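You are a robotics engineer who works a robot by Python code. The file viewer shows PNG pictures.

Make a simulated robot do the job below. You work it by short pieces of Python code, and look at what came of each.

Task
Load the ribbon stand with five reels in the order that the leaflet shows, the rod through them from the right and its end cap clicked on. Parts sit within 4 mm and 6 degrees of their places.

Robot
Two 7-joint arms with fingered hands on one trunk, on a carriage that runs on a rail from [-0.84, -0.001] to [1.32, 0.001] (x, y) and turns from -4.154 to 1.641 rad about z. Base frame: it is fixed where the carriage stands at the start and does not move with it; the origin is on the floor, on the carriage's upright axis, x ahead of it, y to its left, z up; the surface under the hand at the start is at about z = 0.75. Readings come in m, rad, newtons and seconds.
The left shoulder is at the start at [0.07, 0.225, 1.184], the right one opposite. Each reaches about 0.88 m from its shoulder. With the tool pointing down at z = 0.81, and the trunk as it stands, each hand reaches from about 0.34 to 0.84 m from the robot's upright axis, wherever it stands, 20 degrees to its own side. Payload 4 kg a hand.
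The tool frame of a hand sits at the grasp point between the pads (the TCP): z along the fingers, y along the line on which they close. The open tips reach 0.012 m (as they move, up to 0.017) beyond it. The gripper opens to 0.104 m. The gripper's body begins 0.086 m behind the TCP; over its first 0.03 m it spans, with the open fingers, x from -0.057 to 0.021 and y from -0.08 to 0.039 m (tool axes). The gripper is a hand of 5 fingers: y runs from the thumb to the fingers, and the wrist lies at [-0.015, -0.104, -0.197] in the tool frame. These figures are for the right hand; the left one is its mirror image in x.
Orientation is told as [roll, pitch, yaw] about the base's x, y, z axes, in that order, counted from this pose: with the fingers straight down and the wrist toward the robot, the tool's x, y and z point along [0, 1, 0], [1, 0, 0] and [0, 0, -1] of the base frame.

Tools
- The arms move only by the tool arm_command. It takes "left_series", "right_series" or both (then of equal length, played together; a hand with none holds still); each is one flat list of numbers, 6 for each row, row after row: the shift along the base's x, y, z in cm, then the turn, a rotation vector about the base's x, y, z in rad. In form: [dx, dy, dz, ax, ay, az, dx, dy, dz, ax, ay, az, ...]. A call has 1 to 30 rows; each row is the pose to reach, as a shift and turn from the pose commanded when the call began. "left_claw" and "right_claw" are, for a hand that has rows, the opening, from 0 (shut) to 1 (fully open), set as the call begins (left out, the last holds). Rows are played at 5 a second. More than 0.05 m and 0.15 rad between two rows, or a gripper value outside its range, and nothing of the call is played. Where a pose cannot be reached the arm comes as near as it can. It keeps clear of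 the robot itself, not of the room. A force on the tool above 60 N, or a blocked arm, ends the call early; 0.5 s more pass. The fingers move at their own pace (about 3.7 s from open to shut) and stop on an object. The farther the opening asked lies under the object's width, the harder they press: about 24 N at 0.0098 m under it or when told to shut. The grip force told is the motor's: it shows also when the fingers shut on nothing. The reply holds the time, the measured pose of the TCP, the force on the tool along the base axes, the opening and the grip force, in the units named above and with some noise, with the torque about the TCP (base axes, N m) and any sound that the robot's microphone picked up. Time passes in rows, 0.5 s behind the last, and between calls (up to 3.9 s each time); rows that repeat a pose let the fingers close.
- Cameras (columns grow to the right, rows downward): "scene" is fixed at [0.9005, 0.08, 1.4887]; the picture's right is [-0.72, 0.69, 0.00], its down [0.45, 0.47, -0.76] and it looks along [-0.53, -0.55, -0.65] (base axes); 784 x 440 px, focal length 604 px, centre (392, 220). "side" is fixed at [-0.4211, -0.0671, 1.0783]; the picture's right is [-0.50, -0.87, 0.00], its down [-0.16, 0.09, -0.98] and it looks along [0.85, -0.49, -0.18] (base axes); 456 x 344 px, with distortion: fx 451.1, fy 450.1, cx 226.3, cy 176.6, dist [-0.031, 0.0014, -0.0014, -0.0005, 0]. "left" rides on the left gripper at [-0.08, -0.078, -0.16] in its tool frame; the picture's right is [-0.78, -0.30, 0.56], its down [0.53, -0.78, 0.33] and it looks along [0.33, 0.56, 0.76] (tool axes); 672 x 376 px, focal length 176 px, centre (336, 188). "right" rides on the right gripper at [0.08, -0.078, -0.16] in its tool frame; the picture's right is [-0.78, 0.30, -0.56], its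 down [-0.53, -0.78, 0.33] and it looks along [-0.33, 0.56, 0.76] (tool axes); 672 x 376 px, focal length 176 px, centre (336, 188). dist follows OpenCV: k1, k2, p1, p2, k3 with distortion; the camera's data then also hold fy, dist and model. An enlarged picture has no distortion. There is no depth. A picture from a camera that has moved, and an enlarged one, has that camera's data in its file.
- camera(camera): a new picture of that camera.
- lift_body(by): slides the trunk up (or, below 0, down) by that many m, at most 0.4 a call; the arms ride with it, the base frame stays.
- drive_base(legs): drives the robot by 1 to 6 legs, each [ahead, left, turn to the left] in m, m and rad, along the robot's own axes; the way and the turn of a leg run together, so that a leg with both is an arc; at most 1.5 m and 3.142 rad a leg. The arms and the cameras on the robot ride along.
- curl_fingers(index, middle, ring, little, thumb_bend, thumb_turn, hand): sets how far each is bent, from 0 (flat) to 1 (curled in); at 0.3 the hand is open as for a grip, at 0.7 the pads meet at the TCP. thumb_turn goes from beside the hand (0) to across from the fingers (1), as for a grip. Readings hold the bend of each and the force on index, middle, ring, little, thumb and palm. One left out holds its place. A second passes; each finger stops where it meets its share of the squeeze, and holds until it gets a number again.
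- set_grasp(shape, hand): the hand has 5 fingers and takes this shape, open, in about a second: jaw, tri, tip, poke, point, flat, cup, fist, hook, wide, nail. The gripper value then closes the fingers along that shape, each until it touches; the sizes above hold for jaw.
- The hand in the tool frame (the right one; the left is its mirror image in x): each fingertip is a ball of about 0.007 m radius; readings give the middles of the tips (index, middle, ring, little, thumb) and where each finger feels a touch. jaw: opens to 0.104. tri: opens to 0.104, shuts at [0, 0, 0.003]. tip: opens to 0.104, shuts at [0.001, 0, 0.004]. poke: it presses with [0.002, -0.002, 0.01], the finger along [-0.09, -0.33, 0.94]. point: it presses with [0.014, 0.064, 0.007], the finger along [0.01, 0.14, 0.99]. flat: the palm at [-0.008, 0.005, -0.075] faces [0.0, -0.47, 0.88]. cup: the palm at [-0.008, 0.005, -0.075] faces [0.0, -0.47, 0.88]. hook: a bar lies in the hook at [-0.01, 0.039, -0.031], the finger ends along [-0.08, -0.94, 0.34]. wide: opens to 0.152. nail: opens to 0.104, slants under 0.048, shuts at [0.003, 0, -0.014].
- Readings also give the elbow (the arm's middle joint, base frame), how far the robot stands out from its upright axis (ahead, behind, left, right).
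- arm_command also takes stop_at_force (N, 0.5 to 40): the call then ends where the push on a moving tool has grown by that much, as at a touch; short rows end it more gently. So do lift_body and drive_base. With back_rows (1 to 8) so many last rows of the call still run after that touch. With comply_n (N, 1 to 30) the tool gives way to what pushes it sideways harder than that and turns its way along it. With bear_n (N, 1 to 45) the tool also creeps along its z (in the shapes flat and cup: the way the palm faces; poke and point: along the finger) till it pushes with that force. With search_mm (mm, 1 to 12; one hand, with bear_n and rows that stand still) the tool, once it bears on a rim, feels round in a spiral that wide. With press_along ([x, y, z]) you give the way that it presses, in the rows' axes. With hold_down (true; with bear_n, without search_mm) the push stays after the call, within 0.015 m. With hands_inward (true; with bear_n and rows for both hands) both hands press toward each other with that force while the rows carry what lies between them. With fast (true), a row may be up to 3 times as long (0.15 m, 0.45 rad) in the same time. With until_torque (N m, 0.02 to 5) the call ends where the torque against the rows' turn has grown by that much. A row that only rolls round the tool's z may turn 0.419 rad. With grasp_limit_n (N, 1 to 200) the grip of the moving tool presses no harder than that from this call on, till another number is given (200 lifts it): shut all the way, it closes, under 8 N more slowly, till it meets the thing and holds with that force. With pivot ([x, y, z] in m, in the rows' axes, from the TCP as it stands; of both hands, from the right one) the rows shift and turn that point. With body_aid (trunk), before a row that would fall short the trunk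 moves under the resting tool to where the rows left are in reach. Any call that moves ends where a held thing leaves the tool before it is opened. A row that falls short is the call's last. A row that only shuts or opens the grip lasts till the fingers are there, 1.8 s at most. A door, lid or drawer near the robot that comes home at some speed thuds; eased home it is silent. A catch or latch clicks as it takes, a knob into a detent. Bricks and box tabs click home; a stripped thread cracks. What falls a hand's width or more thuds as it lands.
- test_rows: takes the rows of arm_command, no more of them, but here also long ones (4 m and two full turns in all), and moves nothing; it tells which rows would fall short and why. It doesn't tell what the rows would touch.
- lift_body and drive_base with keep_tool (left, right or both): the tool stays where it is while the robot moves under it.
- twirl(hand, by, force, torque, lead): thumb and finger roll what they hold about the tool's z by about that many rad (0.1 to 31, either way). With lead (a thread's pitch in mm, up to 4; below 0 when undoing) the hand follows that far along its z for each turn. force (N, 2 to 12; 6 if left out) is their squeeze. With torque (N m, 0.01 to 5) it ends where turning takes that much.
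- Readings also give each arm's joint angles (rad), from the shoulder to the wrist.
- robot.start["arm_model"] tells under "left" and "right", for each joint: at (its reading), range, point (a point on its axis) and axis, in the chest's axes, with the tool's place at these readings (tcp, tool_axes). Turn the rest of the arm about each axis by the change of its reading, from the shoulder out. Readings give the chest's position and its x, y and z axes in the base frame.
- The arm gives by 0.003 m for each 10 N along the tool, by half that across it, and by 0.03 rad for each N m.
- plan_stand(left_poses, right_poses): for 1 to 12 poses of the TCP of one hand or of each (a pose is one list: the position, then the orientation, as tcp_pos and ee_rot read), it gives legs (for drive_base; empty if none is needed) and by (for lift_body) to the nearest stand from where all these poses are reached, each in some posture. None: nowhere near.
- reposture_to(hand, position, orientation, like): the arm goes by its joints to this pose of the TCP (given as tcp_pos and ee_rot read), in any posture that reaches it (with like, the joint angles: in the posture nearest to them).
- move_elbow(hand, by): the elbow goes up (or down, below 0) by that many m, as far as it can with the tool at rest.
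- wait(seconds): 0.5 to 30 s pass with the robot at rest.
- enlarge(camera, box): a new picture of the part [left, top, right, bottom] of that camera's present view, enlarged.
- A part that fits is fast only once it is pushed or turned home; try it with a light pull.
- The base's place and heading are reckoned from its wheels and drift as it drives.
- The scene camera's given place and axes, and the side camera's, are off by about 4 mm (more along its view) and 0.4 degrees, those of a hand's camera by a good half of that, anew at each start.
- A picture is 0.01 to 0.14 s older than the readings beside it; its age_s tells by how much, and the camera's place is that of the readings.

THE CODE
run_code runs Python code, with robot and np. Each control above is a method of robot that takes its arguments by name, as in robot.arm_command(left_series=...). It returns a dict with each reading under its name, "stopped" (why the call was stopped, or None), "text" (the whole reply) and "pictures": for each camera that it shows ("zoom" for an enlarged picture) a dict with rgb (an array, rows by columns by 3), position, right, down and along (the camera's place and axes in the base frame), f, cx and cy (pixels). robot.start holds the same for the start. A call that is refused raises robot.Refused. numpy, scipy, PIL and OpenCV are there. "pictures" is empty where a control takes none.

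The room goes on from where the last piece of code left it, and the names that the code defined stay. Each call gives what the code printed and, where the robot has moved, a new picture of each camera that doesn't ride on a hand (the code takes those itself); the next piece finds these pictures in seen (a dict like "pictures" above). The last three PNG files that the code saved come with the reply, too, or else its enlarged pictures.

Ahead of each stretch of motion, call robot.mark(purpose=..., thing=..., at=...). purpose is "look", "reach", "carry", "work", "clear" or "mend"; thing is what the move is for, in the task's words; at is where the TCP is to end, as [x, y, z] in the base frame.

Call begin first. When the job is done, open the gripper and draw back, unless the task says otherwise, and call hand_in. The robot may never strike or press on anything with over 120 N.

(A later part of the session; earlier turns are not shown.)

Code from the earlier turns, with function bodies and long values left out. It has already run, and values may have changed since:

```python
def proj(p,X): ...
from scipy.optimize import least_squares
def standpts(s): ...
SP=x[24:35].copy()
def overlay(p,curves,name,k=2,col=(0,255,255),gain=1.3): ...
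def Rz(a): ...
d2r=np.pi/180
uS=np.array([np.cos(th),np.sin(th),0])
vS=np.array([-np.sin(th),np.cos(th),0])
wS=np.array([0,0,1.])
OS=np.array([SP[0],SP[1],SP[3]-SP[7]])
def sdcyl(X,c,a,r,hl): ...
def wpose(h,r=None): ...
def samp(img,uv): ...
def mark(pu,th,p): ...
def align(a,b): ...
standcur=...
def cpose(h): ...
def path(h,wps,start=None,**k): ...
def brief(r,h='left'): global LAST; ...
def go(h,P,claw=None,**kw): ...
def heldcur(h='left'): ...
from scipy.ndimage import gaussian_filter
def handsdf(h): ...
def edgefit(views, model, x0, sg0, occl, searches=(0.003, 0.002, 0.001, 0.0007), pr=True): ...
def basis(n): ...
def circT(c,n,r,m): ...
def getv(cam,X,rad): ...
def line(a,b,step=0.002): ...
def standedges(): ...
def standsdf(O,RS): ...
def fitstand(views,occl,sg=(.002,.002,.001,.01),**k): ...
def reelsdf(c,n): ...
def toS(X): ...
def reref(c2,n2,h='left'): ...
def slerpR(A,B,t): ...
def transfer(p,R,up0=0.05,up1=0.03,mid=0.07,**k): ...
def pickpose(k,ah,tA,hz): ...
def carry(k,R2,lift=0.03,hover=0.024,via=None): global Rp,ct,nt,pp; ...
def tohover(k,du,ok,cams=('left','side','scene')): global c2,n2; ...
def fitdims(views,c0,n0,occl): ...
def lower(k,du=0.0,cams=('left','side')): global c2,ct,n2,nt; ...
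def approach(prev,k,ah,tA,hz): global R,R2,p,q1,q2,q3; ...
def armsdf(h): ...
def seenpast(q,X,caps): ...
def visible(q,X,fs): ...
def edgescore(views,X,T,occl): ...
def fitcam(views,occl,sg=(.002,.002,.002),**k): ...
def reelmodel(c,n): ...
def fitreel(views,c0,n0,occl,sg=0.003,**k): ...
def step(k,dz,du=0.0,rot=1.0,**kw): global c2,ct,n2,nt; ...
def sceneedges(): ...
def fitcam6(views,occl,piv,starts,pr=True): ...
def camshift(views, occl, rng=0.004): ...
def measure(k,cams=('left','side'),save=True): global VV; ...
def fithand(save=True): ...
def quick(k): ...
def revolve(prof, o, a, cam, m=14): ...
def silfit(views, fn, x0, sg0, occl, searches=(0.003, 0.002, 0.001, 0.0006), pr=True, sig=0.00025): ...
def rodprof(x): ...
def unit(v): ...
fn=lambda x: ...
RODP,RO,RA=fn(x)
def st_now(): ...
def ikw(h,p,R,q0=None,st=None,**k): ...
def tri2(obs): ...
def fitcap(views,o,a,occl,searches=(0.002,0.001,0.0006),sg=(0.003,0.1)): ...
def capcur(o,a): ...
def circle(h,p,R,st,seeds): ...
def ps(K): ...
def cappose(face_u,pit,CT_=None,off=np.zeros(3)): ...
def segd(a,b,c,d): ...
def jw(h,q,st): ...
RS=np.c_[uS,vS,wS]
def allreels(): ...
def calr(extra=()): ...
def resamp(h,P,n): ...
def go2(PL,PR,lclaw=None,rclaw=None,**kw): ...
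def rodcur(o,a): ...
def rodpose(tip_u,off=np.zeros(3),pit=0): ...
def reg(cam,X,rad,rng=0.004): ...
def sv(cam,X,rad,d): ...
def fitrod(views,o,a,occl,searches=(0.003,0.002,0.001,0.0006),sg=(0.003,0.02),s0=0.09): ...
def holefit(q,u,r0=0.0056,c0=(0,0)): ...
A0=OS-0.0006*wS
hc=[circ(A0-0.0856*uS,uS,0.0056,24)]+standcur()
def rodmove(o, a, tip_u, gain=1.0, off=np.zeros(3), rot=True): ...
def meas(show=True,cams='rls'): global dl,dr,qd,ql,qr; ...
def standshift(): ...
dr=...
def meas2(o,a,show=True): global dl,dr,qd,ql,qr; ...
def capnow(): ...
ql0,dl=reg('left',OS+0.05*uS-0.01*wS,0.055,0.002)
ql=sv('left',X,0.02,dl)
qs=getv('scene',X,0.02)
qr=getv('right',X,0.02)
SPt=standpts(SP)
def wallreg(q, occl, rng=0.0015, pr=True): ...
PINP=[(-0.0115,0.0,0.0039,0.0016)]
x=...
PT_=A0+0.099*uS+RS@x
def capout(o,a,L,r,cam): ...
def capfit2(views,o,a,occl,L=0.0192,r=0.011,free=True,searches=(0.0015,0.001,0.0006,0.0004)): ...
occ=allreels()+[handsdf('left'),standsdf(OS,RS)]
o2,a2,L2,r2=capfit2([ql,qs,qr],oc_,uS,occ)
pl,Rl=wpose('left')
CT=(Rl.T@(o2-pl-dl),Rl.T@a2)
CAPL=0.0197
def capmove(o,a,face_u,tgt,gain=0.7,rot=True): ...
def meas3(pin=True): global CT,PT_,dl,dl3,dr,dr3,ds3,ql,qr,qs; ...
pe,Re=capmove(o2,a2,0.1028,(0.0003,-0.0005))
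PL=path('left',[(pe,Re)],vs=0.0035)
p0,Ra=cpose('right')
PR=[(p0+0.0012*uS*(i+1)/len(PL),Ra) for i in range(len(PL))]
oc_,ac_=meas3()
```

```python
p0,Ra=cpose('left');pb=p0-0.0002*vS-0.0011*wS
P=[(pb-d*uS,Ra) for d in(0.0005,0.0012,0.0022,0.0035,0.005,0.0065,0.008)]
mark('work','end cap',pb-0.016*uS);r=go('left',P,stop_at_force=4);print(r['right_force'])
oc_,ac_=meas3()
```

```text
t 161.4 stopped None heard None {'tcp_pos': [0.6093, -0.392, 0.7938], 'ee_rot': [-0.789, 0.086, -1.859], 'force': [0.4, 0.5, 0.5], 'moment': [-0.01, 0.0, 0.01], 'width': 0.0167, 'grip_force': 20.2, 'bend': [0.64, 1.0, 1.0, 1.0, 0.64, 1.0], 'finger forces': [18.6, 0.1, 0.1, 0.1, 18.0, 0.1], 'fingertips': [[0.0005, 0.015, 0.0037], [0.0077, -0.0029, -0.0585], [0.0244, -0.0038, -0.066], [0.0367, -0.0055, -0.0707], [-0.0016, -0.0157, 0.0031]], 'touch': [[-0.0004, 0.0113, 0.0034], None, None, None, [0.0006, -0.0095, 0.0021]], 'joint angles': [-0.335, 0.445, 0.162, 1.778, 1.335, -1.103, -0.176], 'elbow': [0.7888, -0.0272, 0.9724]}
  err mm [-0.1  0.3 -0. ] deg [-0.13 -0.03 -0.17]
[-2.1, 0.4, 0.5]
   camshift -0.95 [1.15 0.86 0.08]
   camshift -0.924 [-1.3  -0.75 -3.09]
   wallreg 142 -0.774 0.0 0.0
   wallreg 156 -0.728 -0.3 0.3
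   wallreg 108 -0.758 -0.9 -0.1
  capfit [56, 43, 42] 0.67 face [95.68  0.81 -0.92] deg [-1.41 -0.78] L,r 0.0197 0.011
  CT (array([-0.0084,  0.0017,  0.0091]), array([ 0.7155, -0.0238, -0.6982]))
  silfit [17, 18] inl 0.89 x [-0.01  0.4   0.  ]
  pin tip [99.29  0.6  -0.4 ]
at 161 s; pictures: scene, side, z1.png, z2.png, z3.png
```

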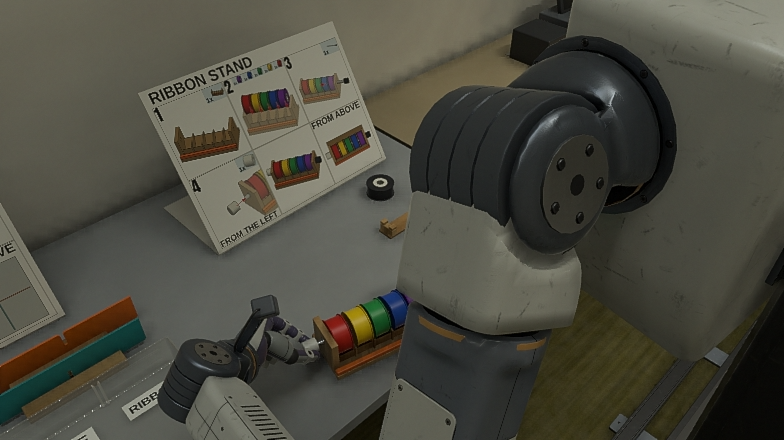

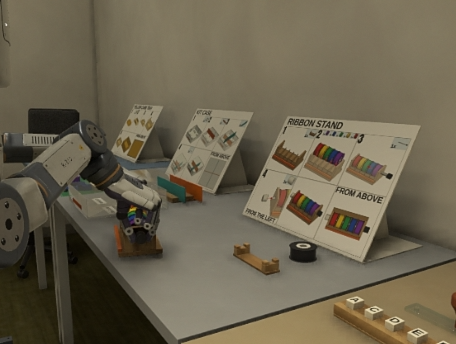

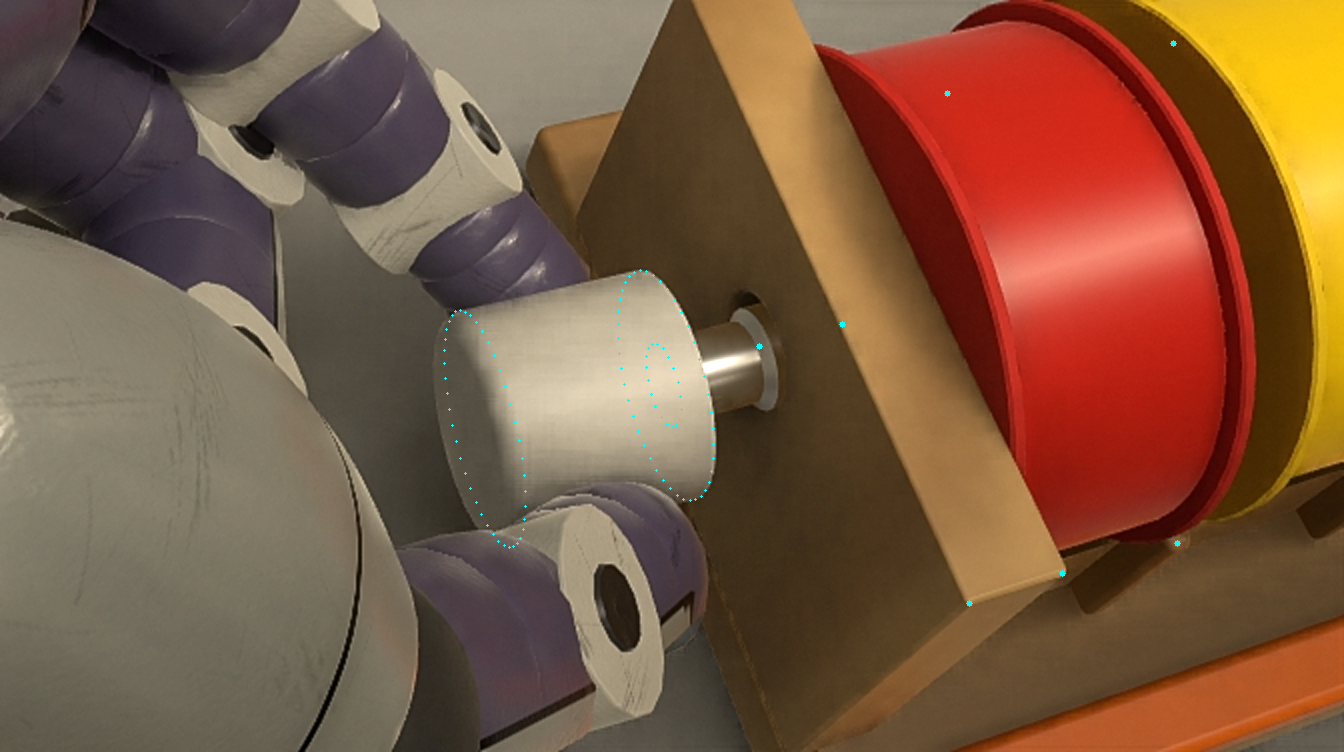

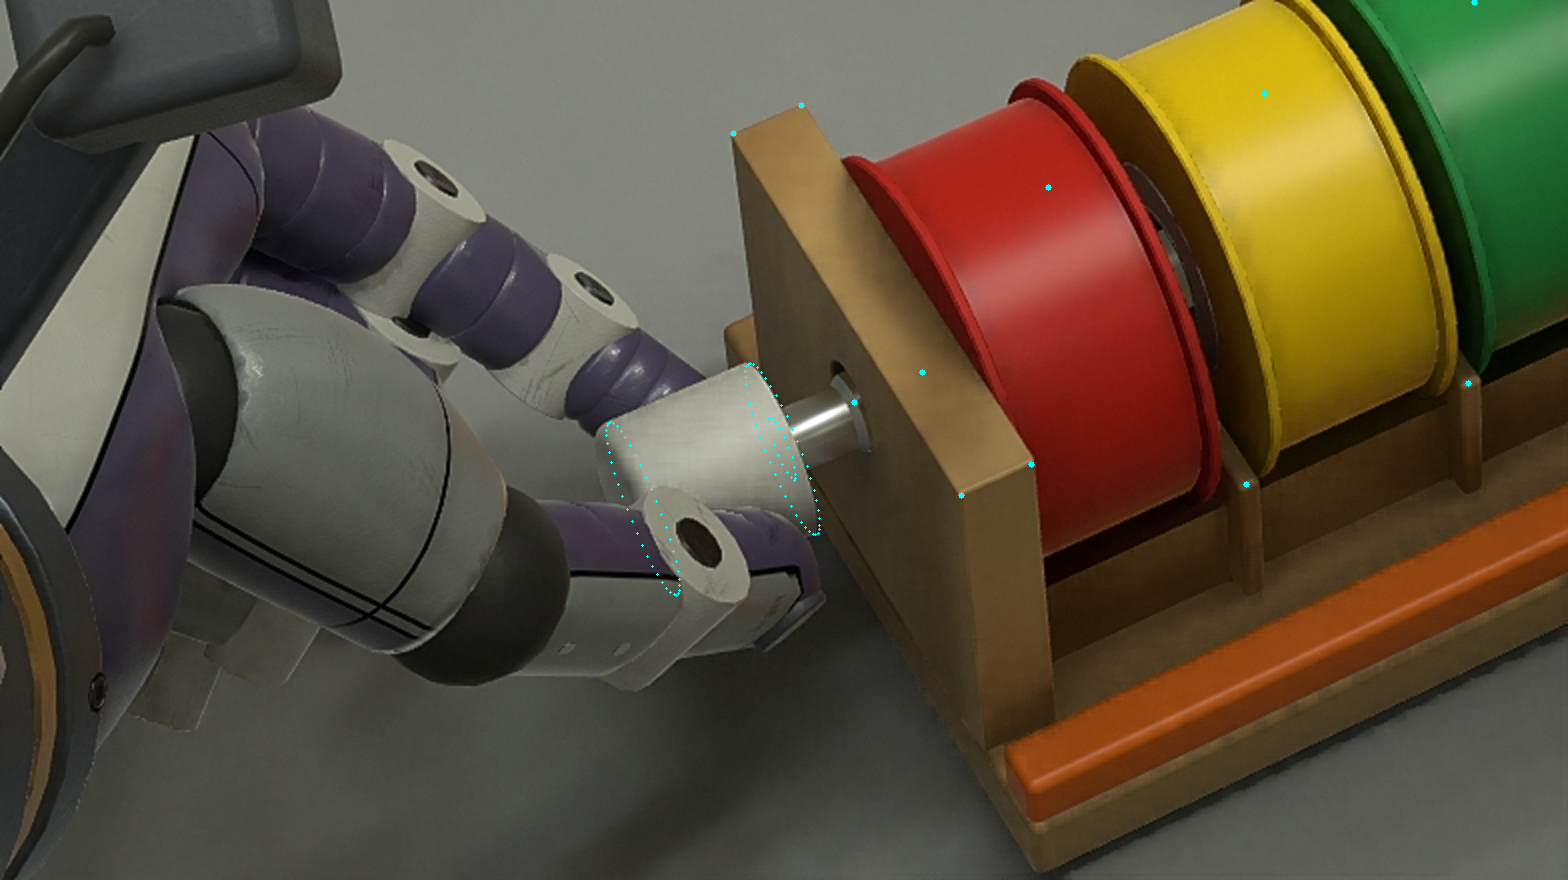

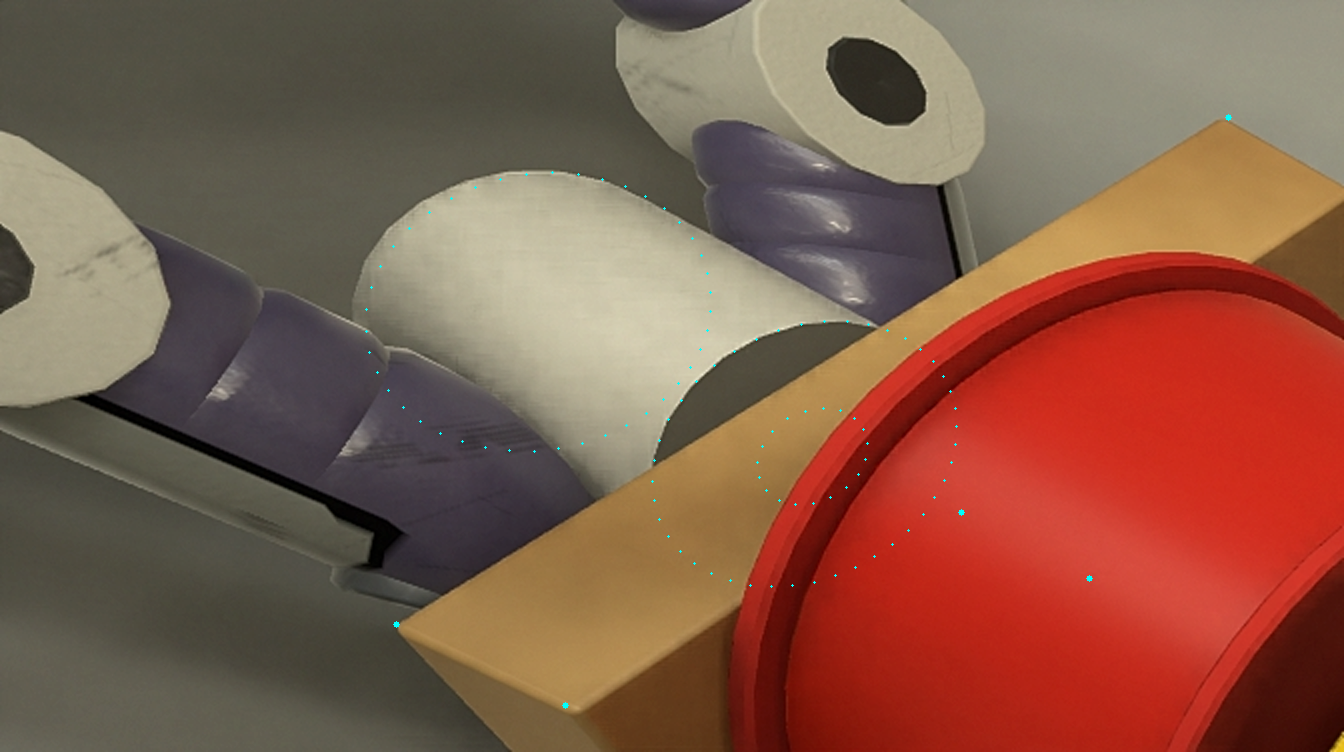

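```python
p0,Ra=cpose('left')
P=[(p0-d*uS,Ra) for d in(0.001,0.0023,0.0036,0.0048,0.0058,0.0068,0.0076,0.0084,0.0092,0.010,0.0107,0.0114,0.012)]
r=go('left',P,stop_at_force=9);brief(r,'right');print([l for l in r['text'].split('\n') if 'heard' in l or 'sound' in l or 'click' in l])
oc_,ac_=meas3(pin=False)
```

```text
t 164.3 stopped None heard None {'tcp_pos': [0.5991, -0.3909, 0.7929], 'ee_rot': [-0.784, 0.085, -1.857], 'force': [6.3, -1.3, 0.6], 'moment': [0.03, -0.02, 0.02], 'width': 0.0166, 'grip_force': 20.1, 'bend': [0.64, 1.0, 1.0, 1.0, 0.64, 1.0], 'finger forces': [18.0, 0.0, 0.0, 0.1, 18.7, 0.0], 'fingertips': [[0.0, 0.0145, 0.0028], [0.0077, -0.0029, -0.0585], [0.0244, -0.0038, -0.066], [0.0367, -0.0055, -0.0707], [0.0016, -0.0135, 0.0023]], 'touch': [[0.0005, 0.0117, 0.0027], None, None, None, [0.002, -0.01, 0.0022]], 'joint angles': [-0.34, 0.433, 0.147, 1.801, 1.309, -1.089, -0.154], 'elbow': [0.7837, -0.0239, 0.9696]}
  err mm [ 1.3 -1.4 -0.9] deg [-0.27 -0.28 -0.08]
t 164.3 stopped None heard None {'tcp_pos': [0.4064, -0.3461, 0.7958], 'ee_rot': [0.139, 0.002, -1.811], 'force': [-6.0, 1.2, 0.4], 'moment': [0.04, 0.08, -0.04], 'width': 0.0162, 'grip_force': 19.4, 'bend': [0.64, 1.0, 1.0, 1.0, 0.63, 1.0], 'finger forces': [18.3, 0.1, 0.0, 0.1, 18.6, 0.1], 'fingertips': [[0.0002, 0.014, 0.005], [-0.0097, -0.0014, -0.0587], [-0.0262, -0.0053, -0.0649], [-0.0371, -0.0047, -0.0693], [-0.0017, -0.0165, 0.0023]], 'touch': [[-0.0003, 0.0111, 0.0038], None, None, None, [-0.001, -0.011, 0.0014]], 'joint angles': [0.024, 0.204, -1.049, 1.977, -0.433, -1.457, 1.229], 'elbow': [0.1303, -0.056, 0.9346]}
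[]
   camshift -0.969 [ 0.57  0.12 -1.22]
   camshift -0.936 [-0.16 -1.54 -2.2 ]
   wallreg 138 -0.782 0.0 0.0
   wallreg 156 -0.726 -0.3 0.3
   wallreg 108 -0.723 -0.8 0.0
  capfit [52, 43, 16] 0.85 face [87.13  0.45 -1.22] deg [-2.94  0.76] L,r 0.0197 0.011
  CT (array([-0.0072,  0.0014,  0.0089]), array([ 0.6984,  0.0025, -0.7157]))
at 164 s; pictures: scene, side, z1.png, z2.png, z3.png
```

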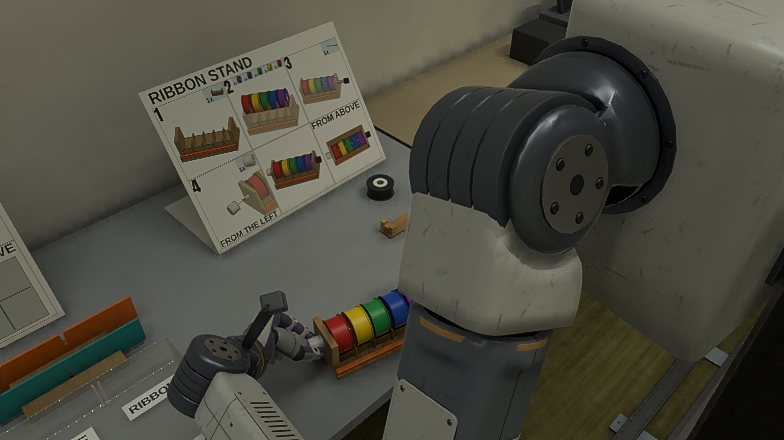

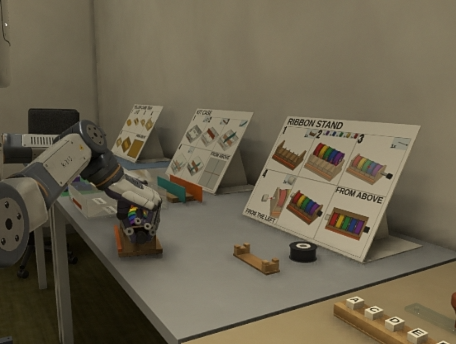

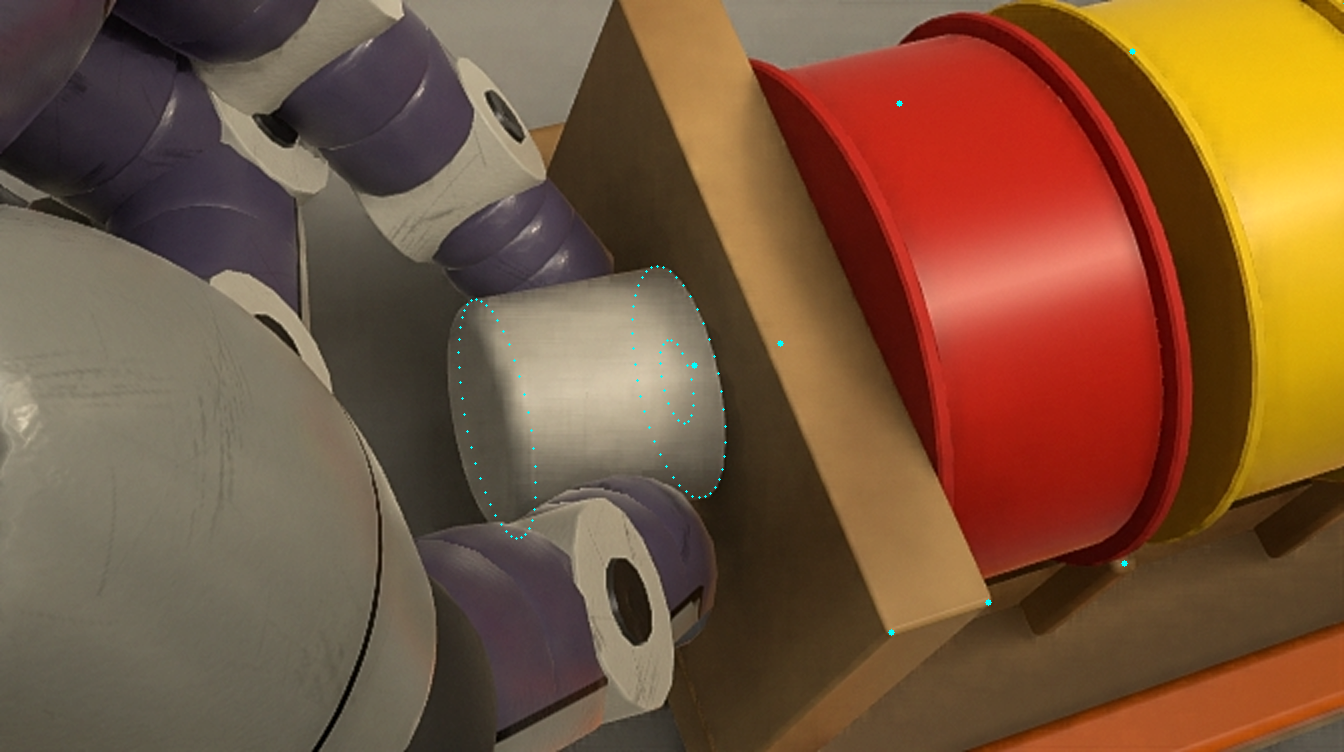

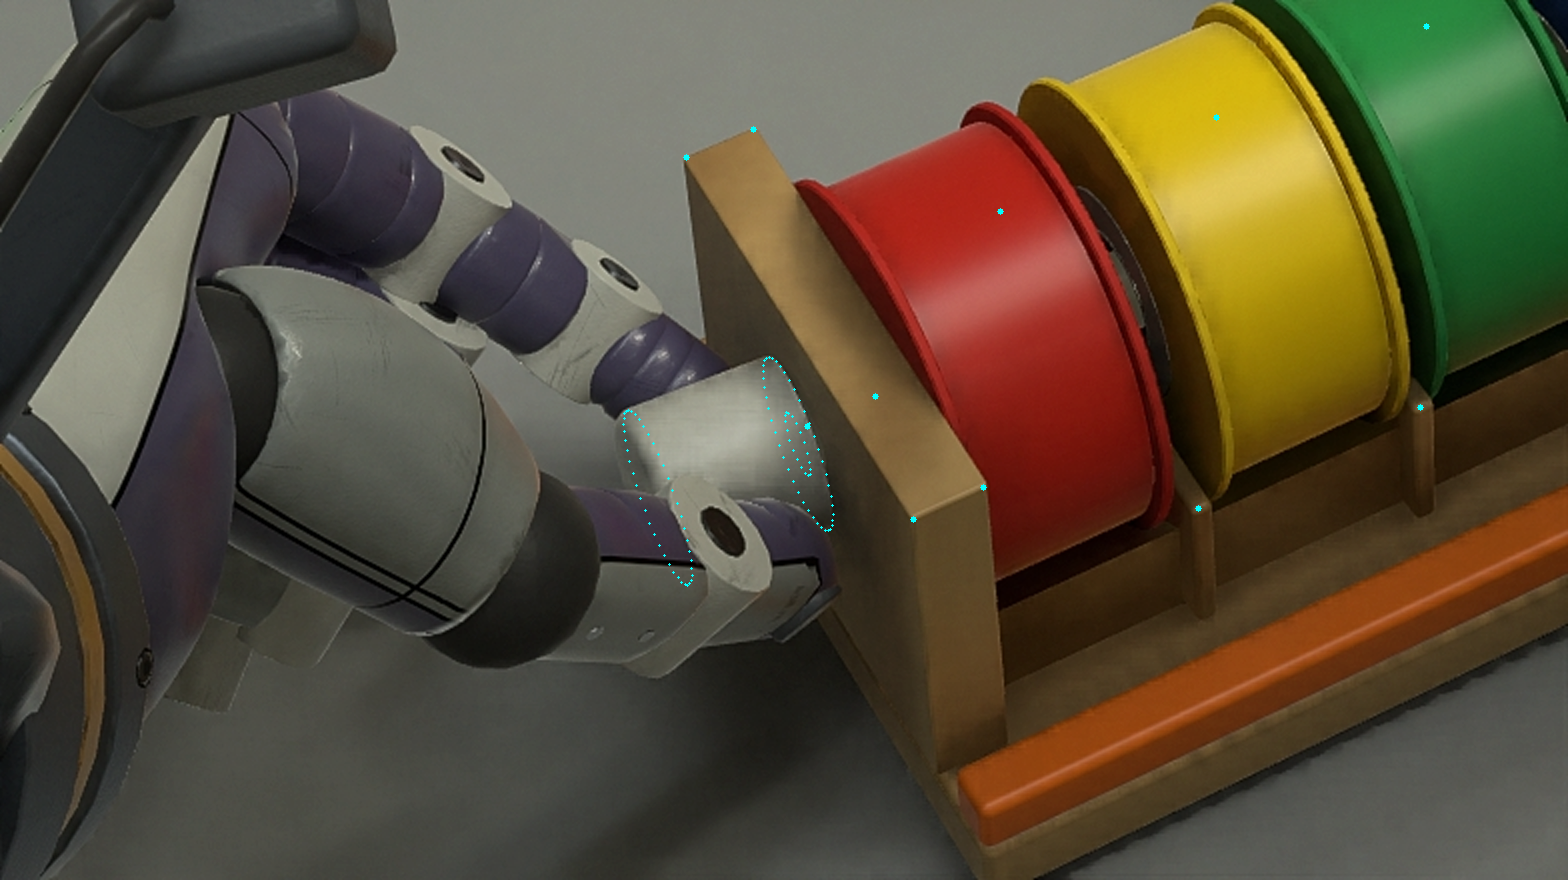

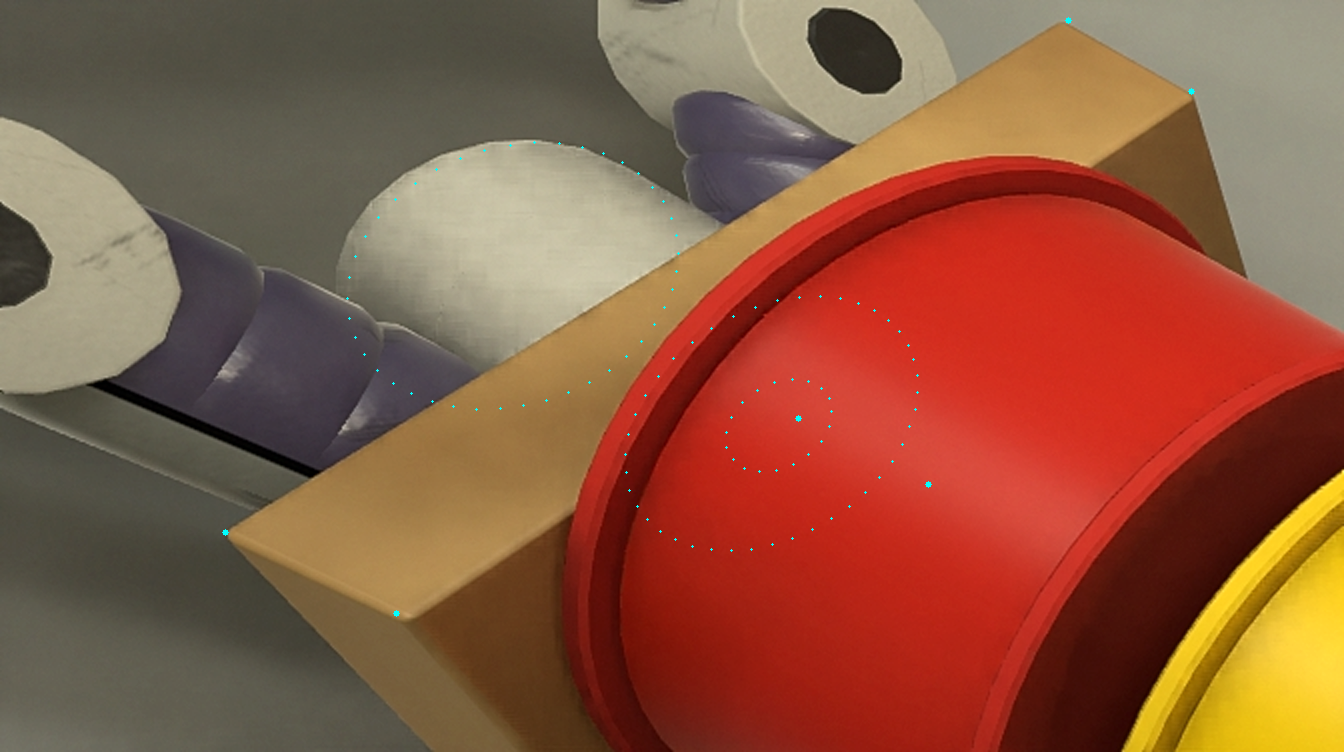

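```python
def both(dL,dR,yaw,n,offL=np.zeros(3)):
    p0,Ra=cpose('left');p1,Rb=cpose('right');c=CT[0]+0.008*CT[1];PL=[];PR=[]
    for s in (np.arange(n)+1)/n:
        Q=Rz(yaw*s)@Ra;PL.append((p0+Ra@c+s*(offL-dL*uS)-Q@c,Q));PR.append((p1+s*dR*uS,Rb))
    return PL,PR
PL,PR=both(0.0035,0.0035,3.5*d2r,8,0.0004*wS)
r=go2(PL,PR,grasp_limit_n=24,stop_at_force=12)
print([k for k in r if not k.startswith(('left_','right_'))]);print([l for l in r['text'].split('\n') if not l.startswith(('left_','right_'))])
oc_,ac_=meas3(pin=False);overlay(sv('right',A0-0.095*uS,0.04,dr),hc,'z3.png',2)
```

```text
every row is in reach
t 166.2 stopped None heard snap {'tcp_pos': [0.5991, -0.3902, 0.795], 'ee_rot': [-0.782, 0.091, -1.789], 'force': [11.0, -2.1, 0.5], 'moment': [0.02, -0.04, 0.07], 'width': 0.0152, 'grip_force': 23.5, 'bend': [0.64, 1.0, 1.0, 1.0, 0.64, 1.0], 'finger forces': [22.0, 0.0, 0.0, 0.0, 22.3, 0.0], 'fingertips': [[0.0, 0.0147, 0.0036], [0.0077, -0.0029, -0.0585], [0.0244, -0.0038, -0.066], [0.0367, -0.0055, -0.0707], [0.0016, -0.0135, 0.0023]], 'touch': [[-0.0007, 0.0115, 0.0029], None, None, None, [0.0022, -0.0109, 0.0026]], 'joint angles': [-0.374, 0.408, 0.161, 1.838, 1.262, -1.049, -0.096], 'elbow': [0.7798, -0.0121, 0.9719]}
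  err mm [ 4.8 -1.8  0.8] deg [ 0.06 -0.49  0.31]
t 166.2 stopped None heard snap {'tcp_pos': [0.407, -0.3471, 0.7945], 'ee_rot': [0.134, 0.003, -1.814], 'force': [-9.0, 3.2, 2.0], 'moment': [-0.01, 0.07, -0.05], 'width': 0.0157, 'grip_force': 23.9, 'bend': [0.64, 1.0, 1.0, 1.0, 0.63, 1.0], 'finger forces': [20.7, 0.0, 0.0, 0.0, 22.1, 0.1], 'fingertips': [[0.0002, 0.014, 0.005], [-0.0097, -0.0014, -0.0587], [-0.0262, -0.0053, -0.0649], [-0.0371, -0.0047, -0.0693], [-0.0017, -0.0165, 0.0023]], 'touch': [[0.0, 0.0108, 0.0029], None, None, None, [-0.0009, -0.0111, 0.0029]], 'joint angles': [0.024, 0.199, -1.049, 1.974, -0.435, -1.459, 1.229], 'elbow': [0.1327, -0.0574, 0.9314]}
  err mm [-4.9  0.1 -1. ] deg [ 0.29  0.41 -0.33]
['stopped', 'text', 'time', "left joints allow a turn about the tool's z of", "right joints allow a turn about the tool's z of", 'trunk travel left (down, up)', 'robot x, y, heading', 'stands out', 'chest position', 'chest axes', 'heard', 'pictures']
['time: 166.2', "left joints allow a turn about the tool's z of: [2.967, -2.793]", "right joints allow a turn about the tool's z of: [0.698, -5.236]", 'trunk travel left (down, up): [-0.763, 0.177]', 'robot x, y, heading: [0.4142, 0.0035, -1.678]', 'stands out: [0.423, 0.248, 1.132, 1.48]', 'chest position: [0.4148, 0.0009, 1.2687]', 'chest axes: [[-0.1087, -0.9941, 0.0002], [0.9941, -0.1087, -0.0002], [0.0002, 0.0002, 1.0]]', 'heard: snap']
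   camshift -0.922 [ 2.42 -0.01  0.35]
   camshift -0.924 [-0.43 -2.44 -3.7 ]
   wallreg 138 -0.755 0.0 0.0
   wallreg 156 -0.724 -0.2 0.2
   wallreg 108 -0.731 -1.0 -0.2
  capfit [52, 36, 16] 0.86 face [85.96  0.7  -0.72] deg [-0.23 -0.28] L,r 0.0197 0.011
  CT (array([-0.0066,  0.0012,  0.0083]), array([ 0.7111,  0.0247, -0.7026]))
at 166 s; pictures: scene, side, z1.png, z2.png, z3.png
```

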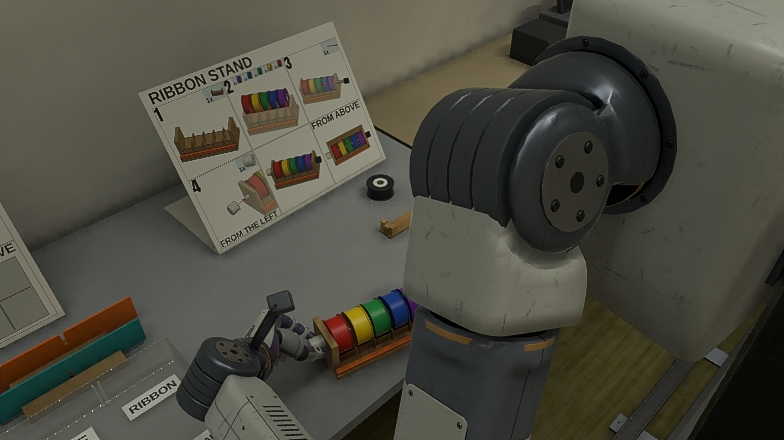

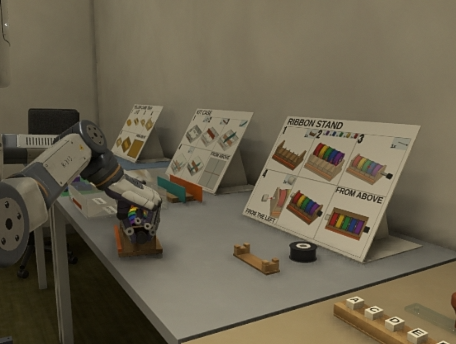

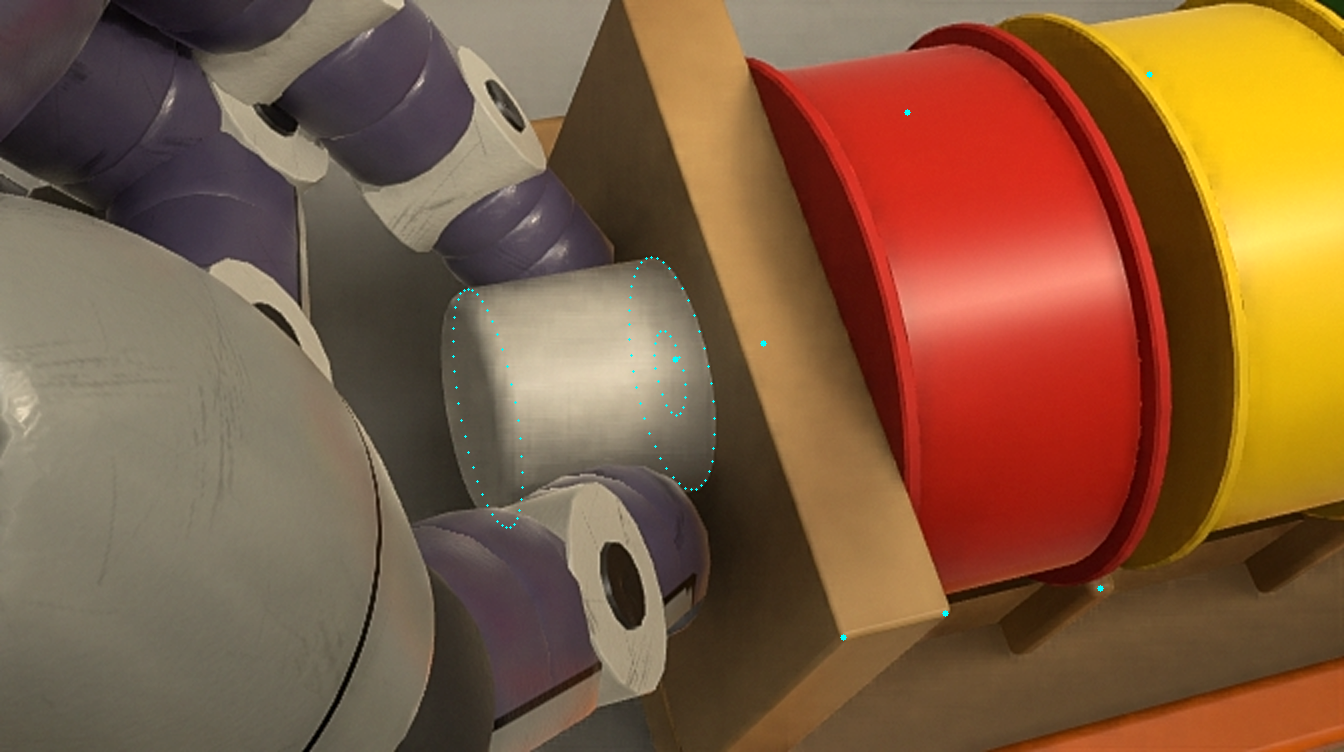

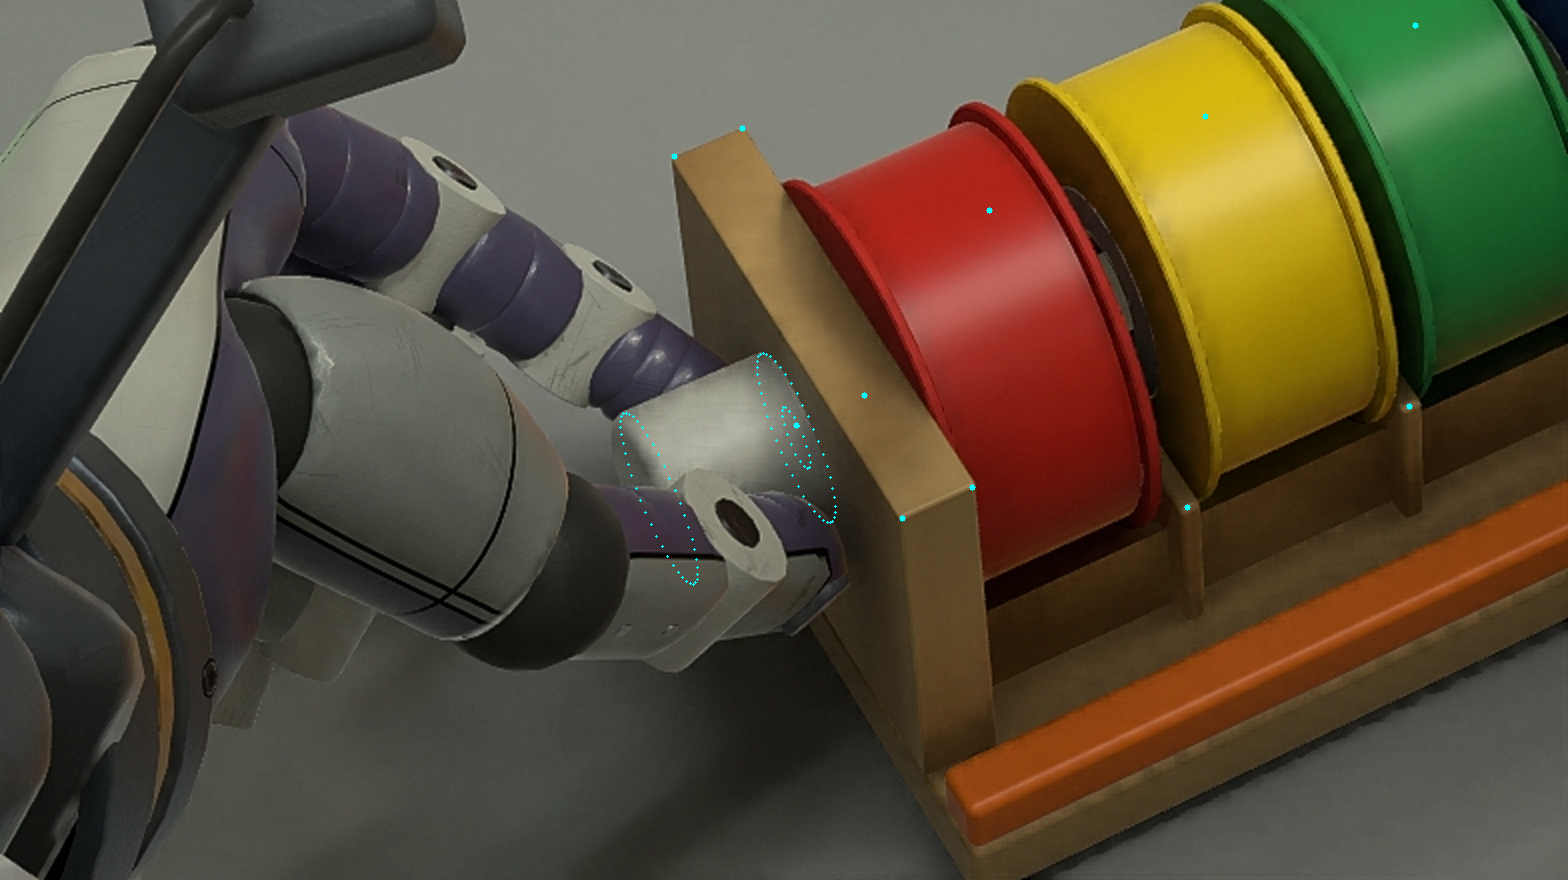

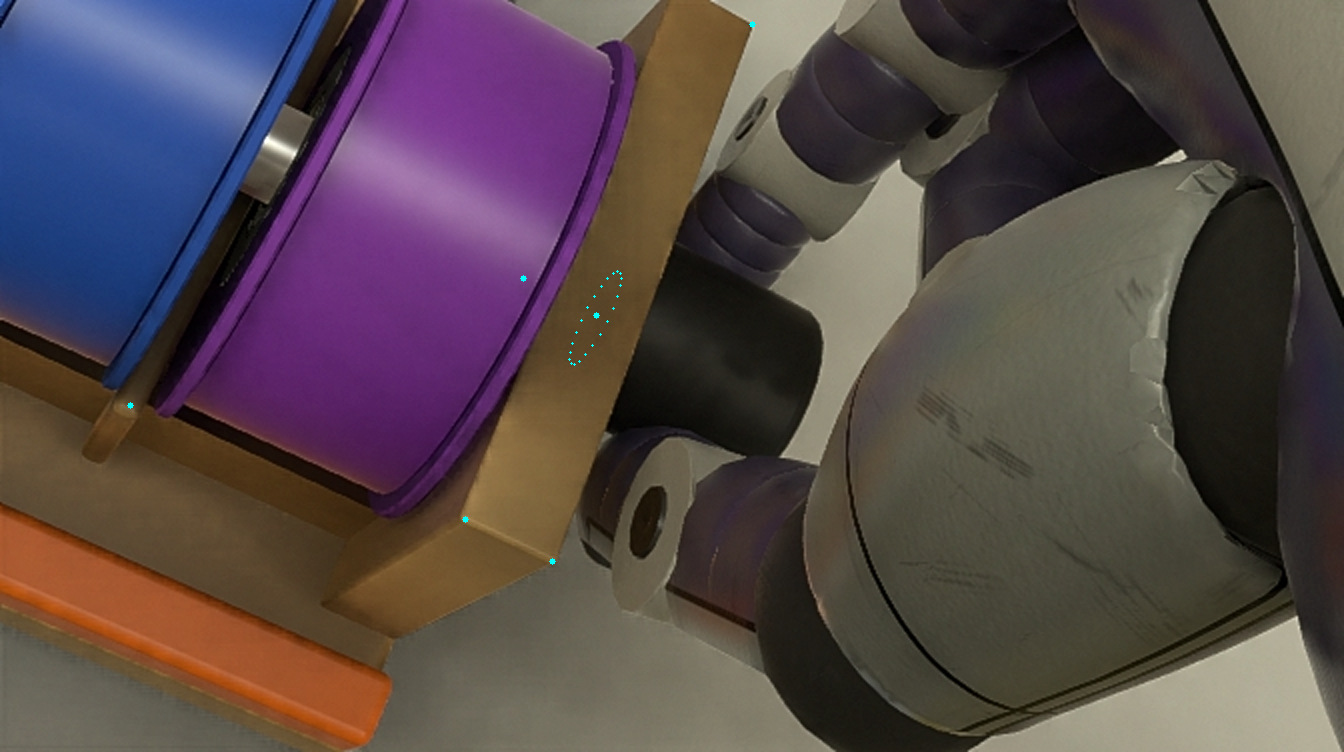

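```python
PL,PR=both(-0.0083,-0.0050,0,6)
mark('work','end cap',PL[-1][0]);r=go2(PL+[PL[-1]]*2,PR+[PR[-1]]*2)
print('axial N',np.array(r['left_mean force'])@uS,np.array(r['right_mean force'])@uS)
oc_,ac_=meas3(pin=False)
def knob():
    qr=sv('right',A0-0.095*uS,0.04,dr);qd=getv('side',A0-0.095*uS,0.04)
    x=silfit([qr,qd],lambda x:(RODP[:1],A0-0.0865*uS+RS@x,uS),np.zeros(3),[0.002,0.0004,0.0004],allreels()+[handsdf('right'),standsdf(OS,RS)],searches=(0.002,0.001,0.0006));o=A0-0.0865*uS+RS@x
    print('  knob face',(RS.T@(o-A0)*1000).round(2));overlay(qr,rodcur(o,uS)[:2]+hc,'z3.png',2);return o
ok_=knob();print('span',(oc_-ok_)@uS)
```

```text
every row is in reach
t 167.9 stopped None heard None {'tcp_pos': [0.6004, -0.3898, 0.7936], 'ee_rot': [-0.788, 0.093, -1.796], 'force': [-2.1, 1.1, 0.7], 'mean force': [-1.46, -0.48, -0.17], 'moment': [-0.04, 0.01, -0.04], 'width': 0.0153, 'grip_force': 23.6, 'bend': [0.64, 1.0, 1.0, 1.0, 0.64, 1.0], 'finger forces': [22.4, 0.0, 0.0, 0.1, 21.3, 0.0], 'fingertips': [[0.0, 0.0147, 0.0036], [0.0077, -0.0029, -0.0585], [0.0244, -0.0038, -0.066], [0.0367, -0.0055, -0.0707], [-0.0004, -0.0139, 0.0031]], 'touch': [[-0.0003, 0.0106, 0.0023], None, None, None, [0.0004, -0.0102, 0.0027]], 'joint angles': [-0.368, 0.415, 0.164, 1.822, 1.285, -1.056, -0.115], 'elbow': [0.7826, -0.0175, 0.9711]}
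  err mm [-2.   0.6 -0.6] deg [ 0.25 -0.18 -0.07]
t 167.9 stopped None heard None {'tcp_pos': [0.4065, -0.347, 0.7945], 'ee_rot': [0.149, 0.0, -1.809], 'force': [1.8, 1.8, -0.8], 'mean force': [1.31, 0.51, -1.1], 'moment': [0.03, 0.05, 0.01], 'width': 0.0158, 'grip_force': 24.3, 'bend': [0.64, 1.0, 1.0, 1.0, 0.63, 1.0], 'finger forces': [21.0, 0.0, 0.0, 0.0, 21.7, 0.1], 'fingertips': [[0.0012, 0.0143, 0.005], [-0.0097, -0.0014, -0.0587], [-0.0262, -0.0053, -0.0649], [-0.0371, -0.0047, -0.0693], [0.0002, -0.0154, 0.0029]], 'touch': [[0.0012, 0.0107, 0.0031], None, None, None, [0.0005, -0.0113, 0.0017]], 'joint angles': [0.023, 0.208, -1.045, 1.979, -0.428, -1.447, 1.229], 'elbow': [0.1287, -0.059, 0.9339]}
  err mm [-0.5 -1.  -1. ] deg [-0.08 -0.38 -0.04]
axial N -1.3062739248132735 1.153424915157073
   camshift -0.917 [0.63 0.42 0.18]
   camshift -0.922 [ 0.27 -1.43 -2.69]
   wallreg 137 -0.782 0.0 0.0
   wallreg 156 -0.699 -0.4 0.4
   wallreg 108 -0.719 -0.8 0.8
  capfit [40, 28, 17] 0.66 face [87.75  0.83 -0.43] deg [-0.63 -4.86] L,r 0.0197 0.011
  CT (array([-0.0085,  0.0013,  0.0081]), array([ 0.7608,  0.0322, -0.6482]))
  silfit [21, 43] inl 0.66 x [-0.38 -1.2  -0.  ]
  knob face [-86.88  -1.2   -0.  ]
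span 0.17463485027476092
at 168 s; pictures: scene, side, z1.png, z2.png, z3.png
```

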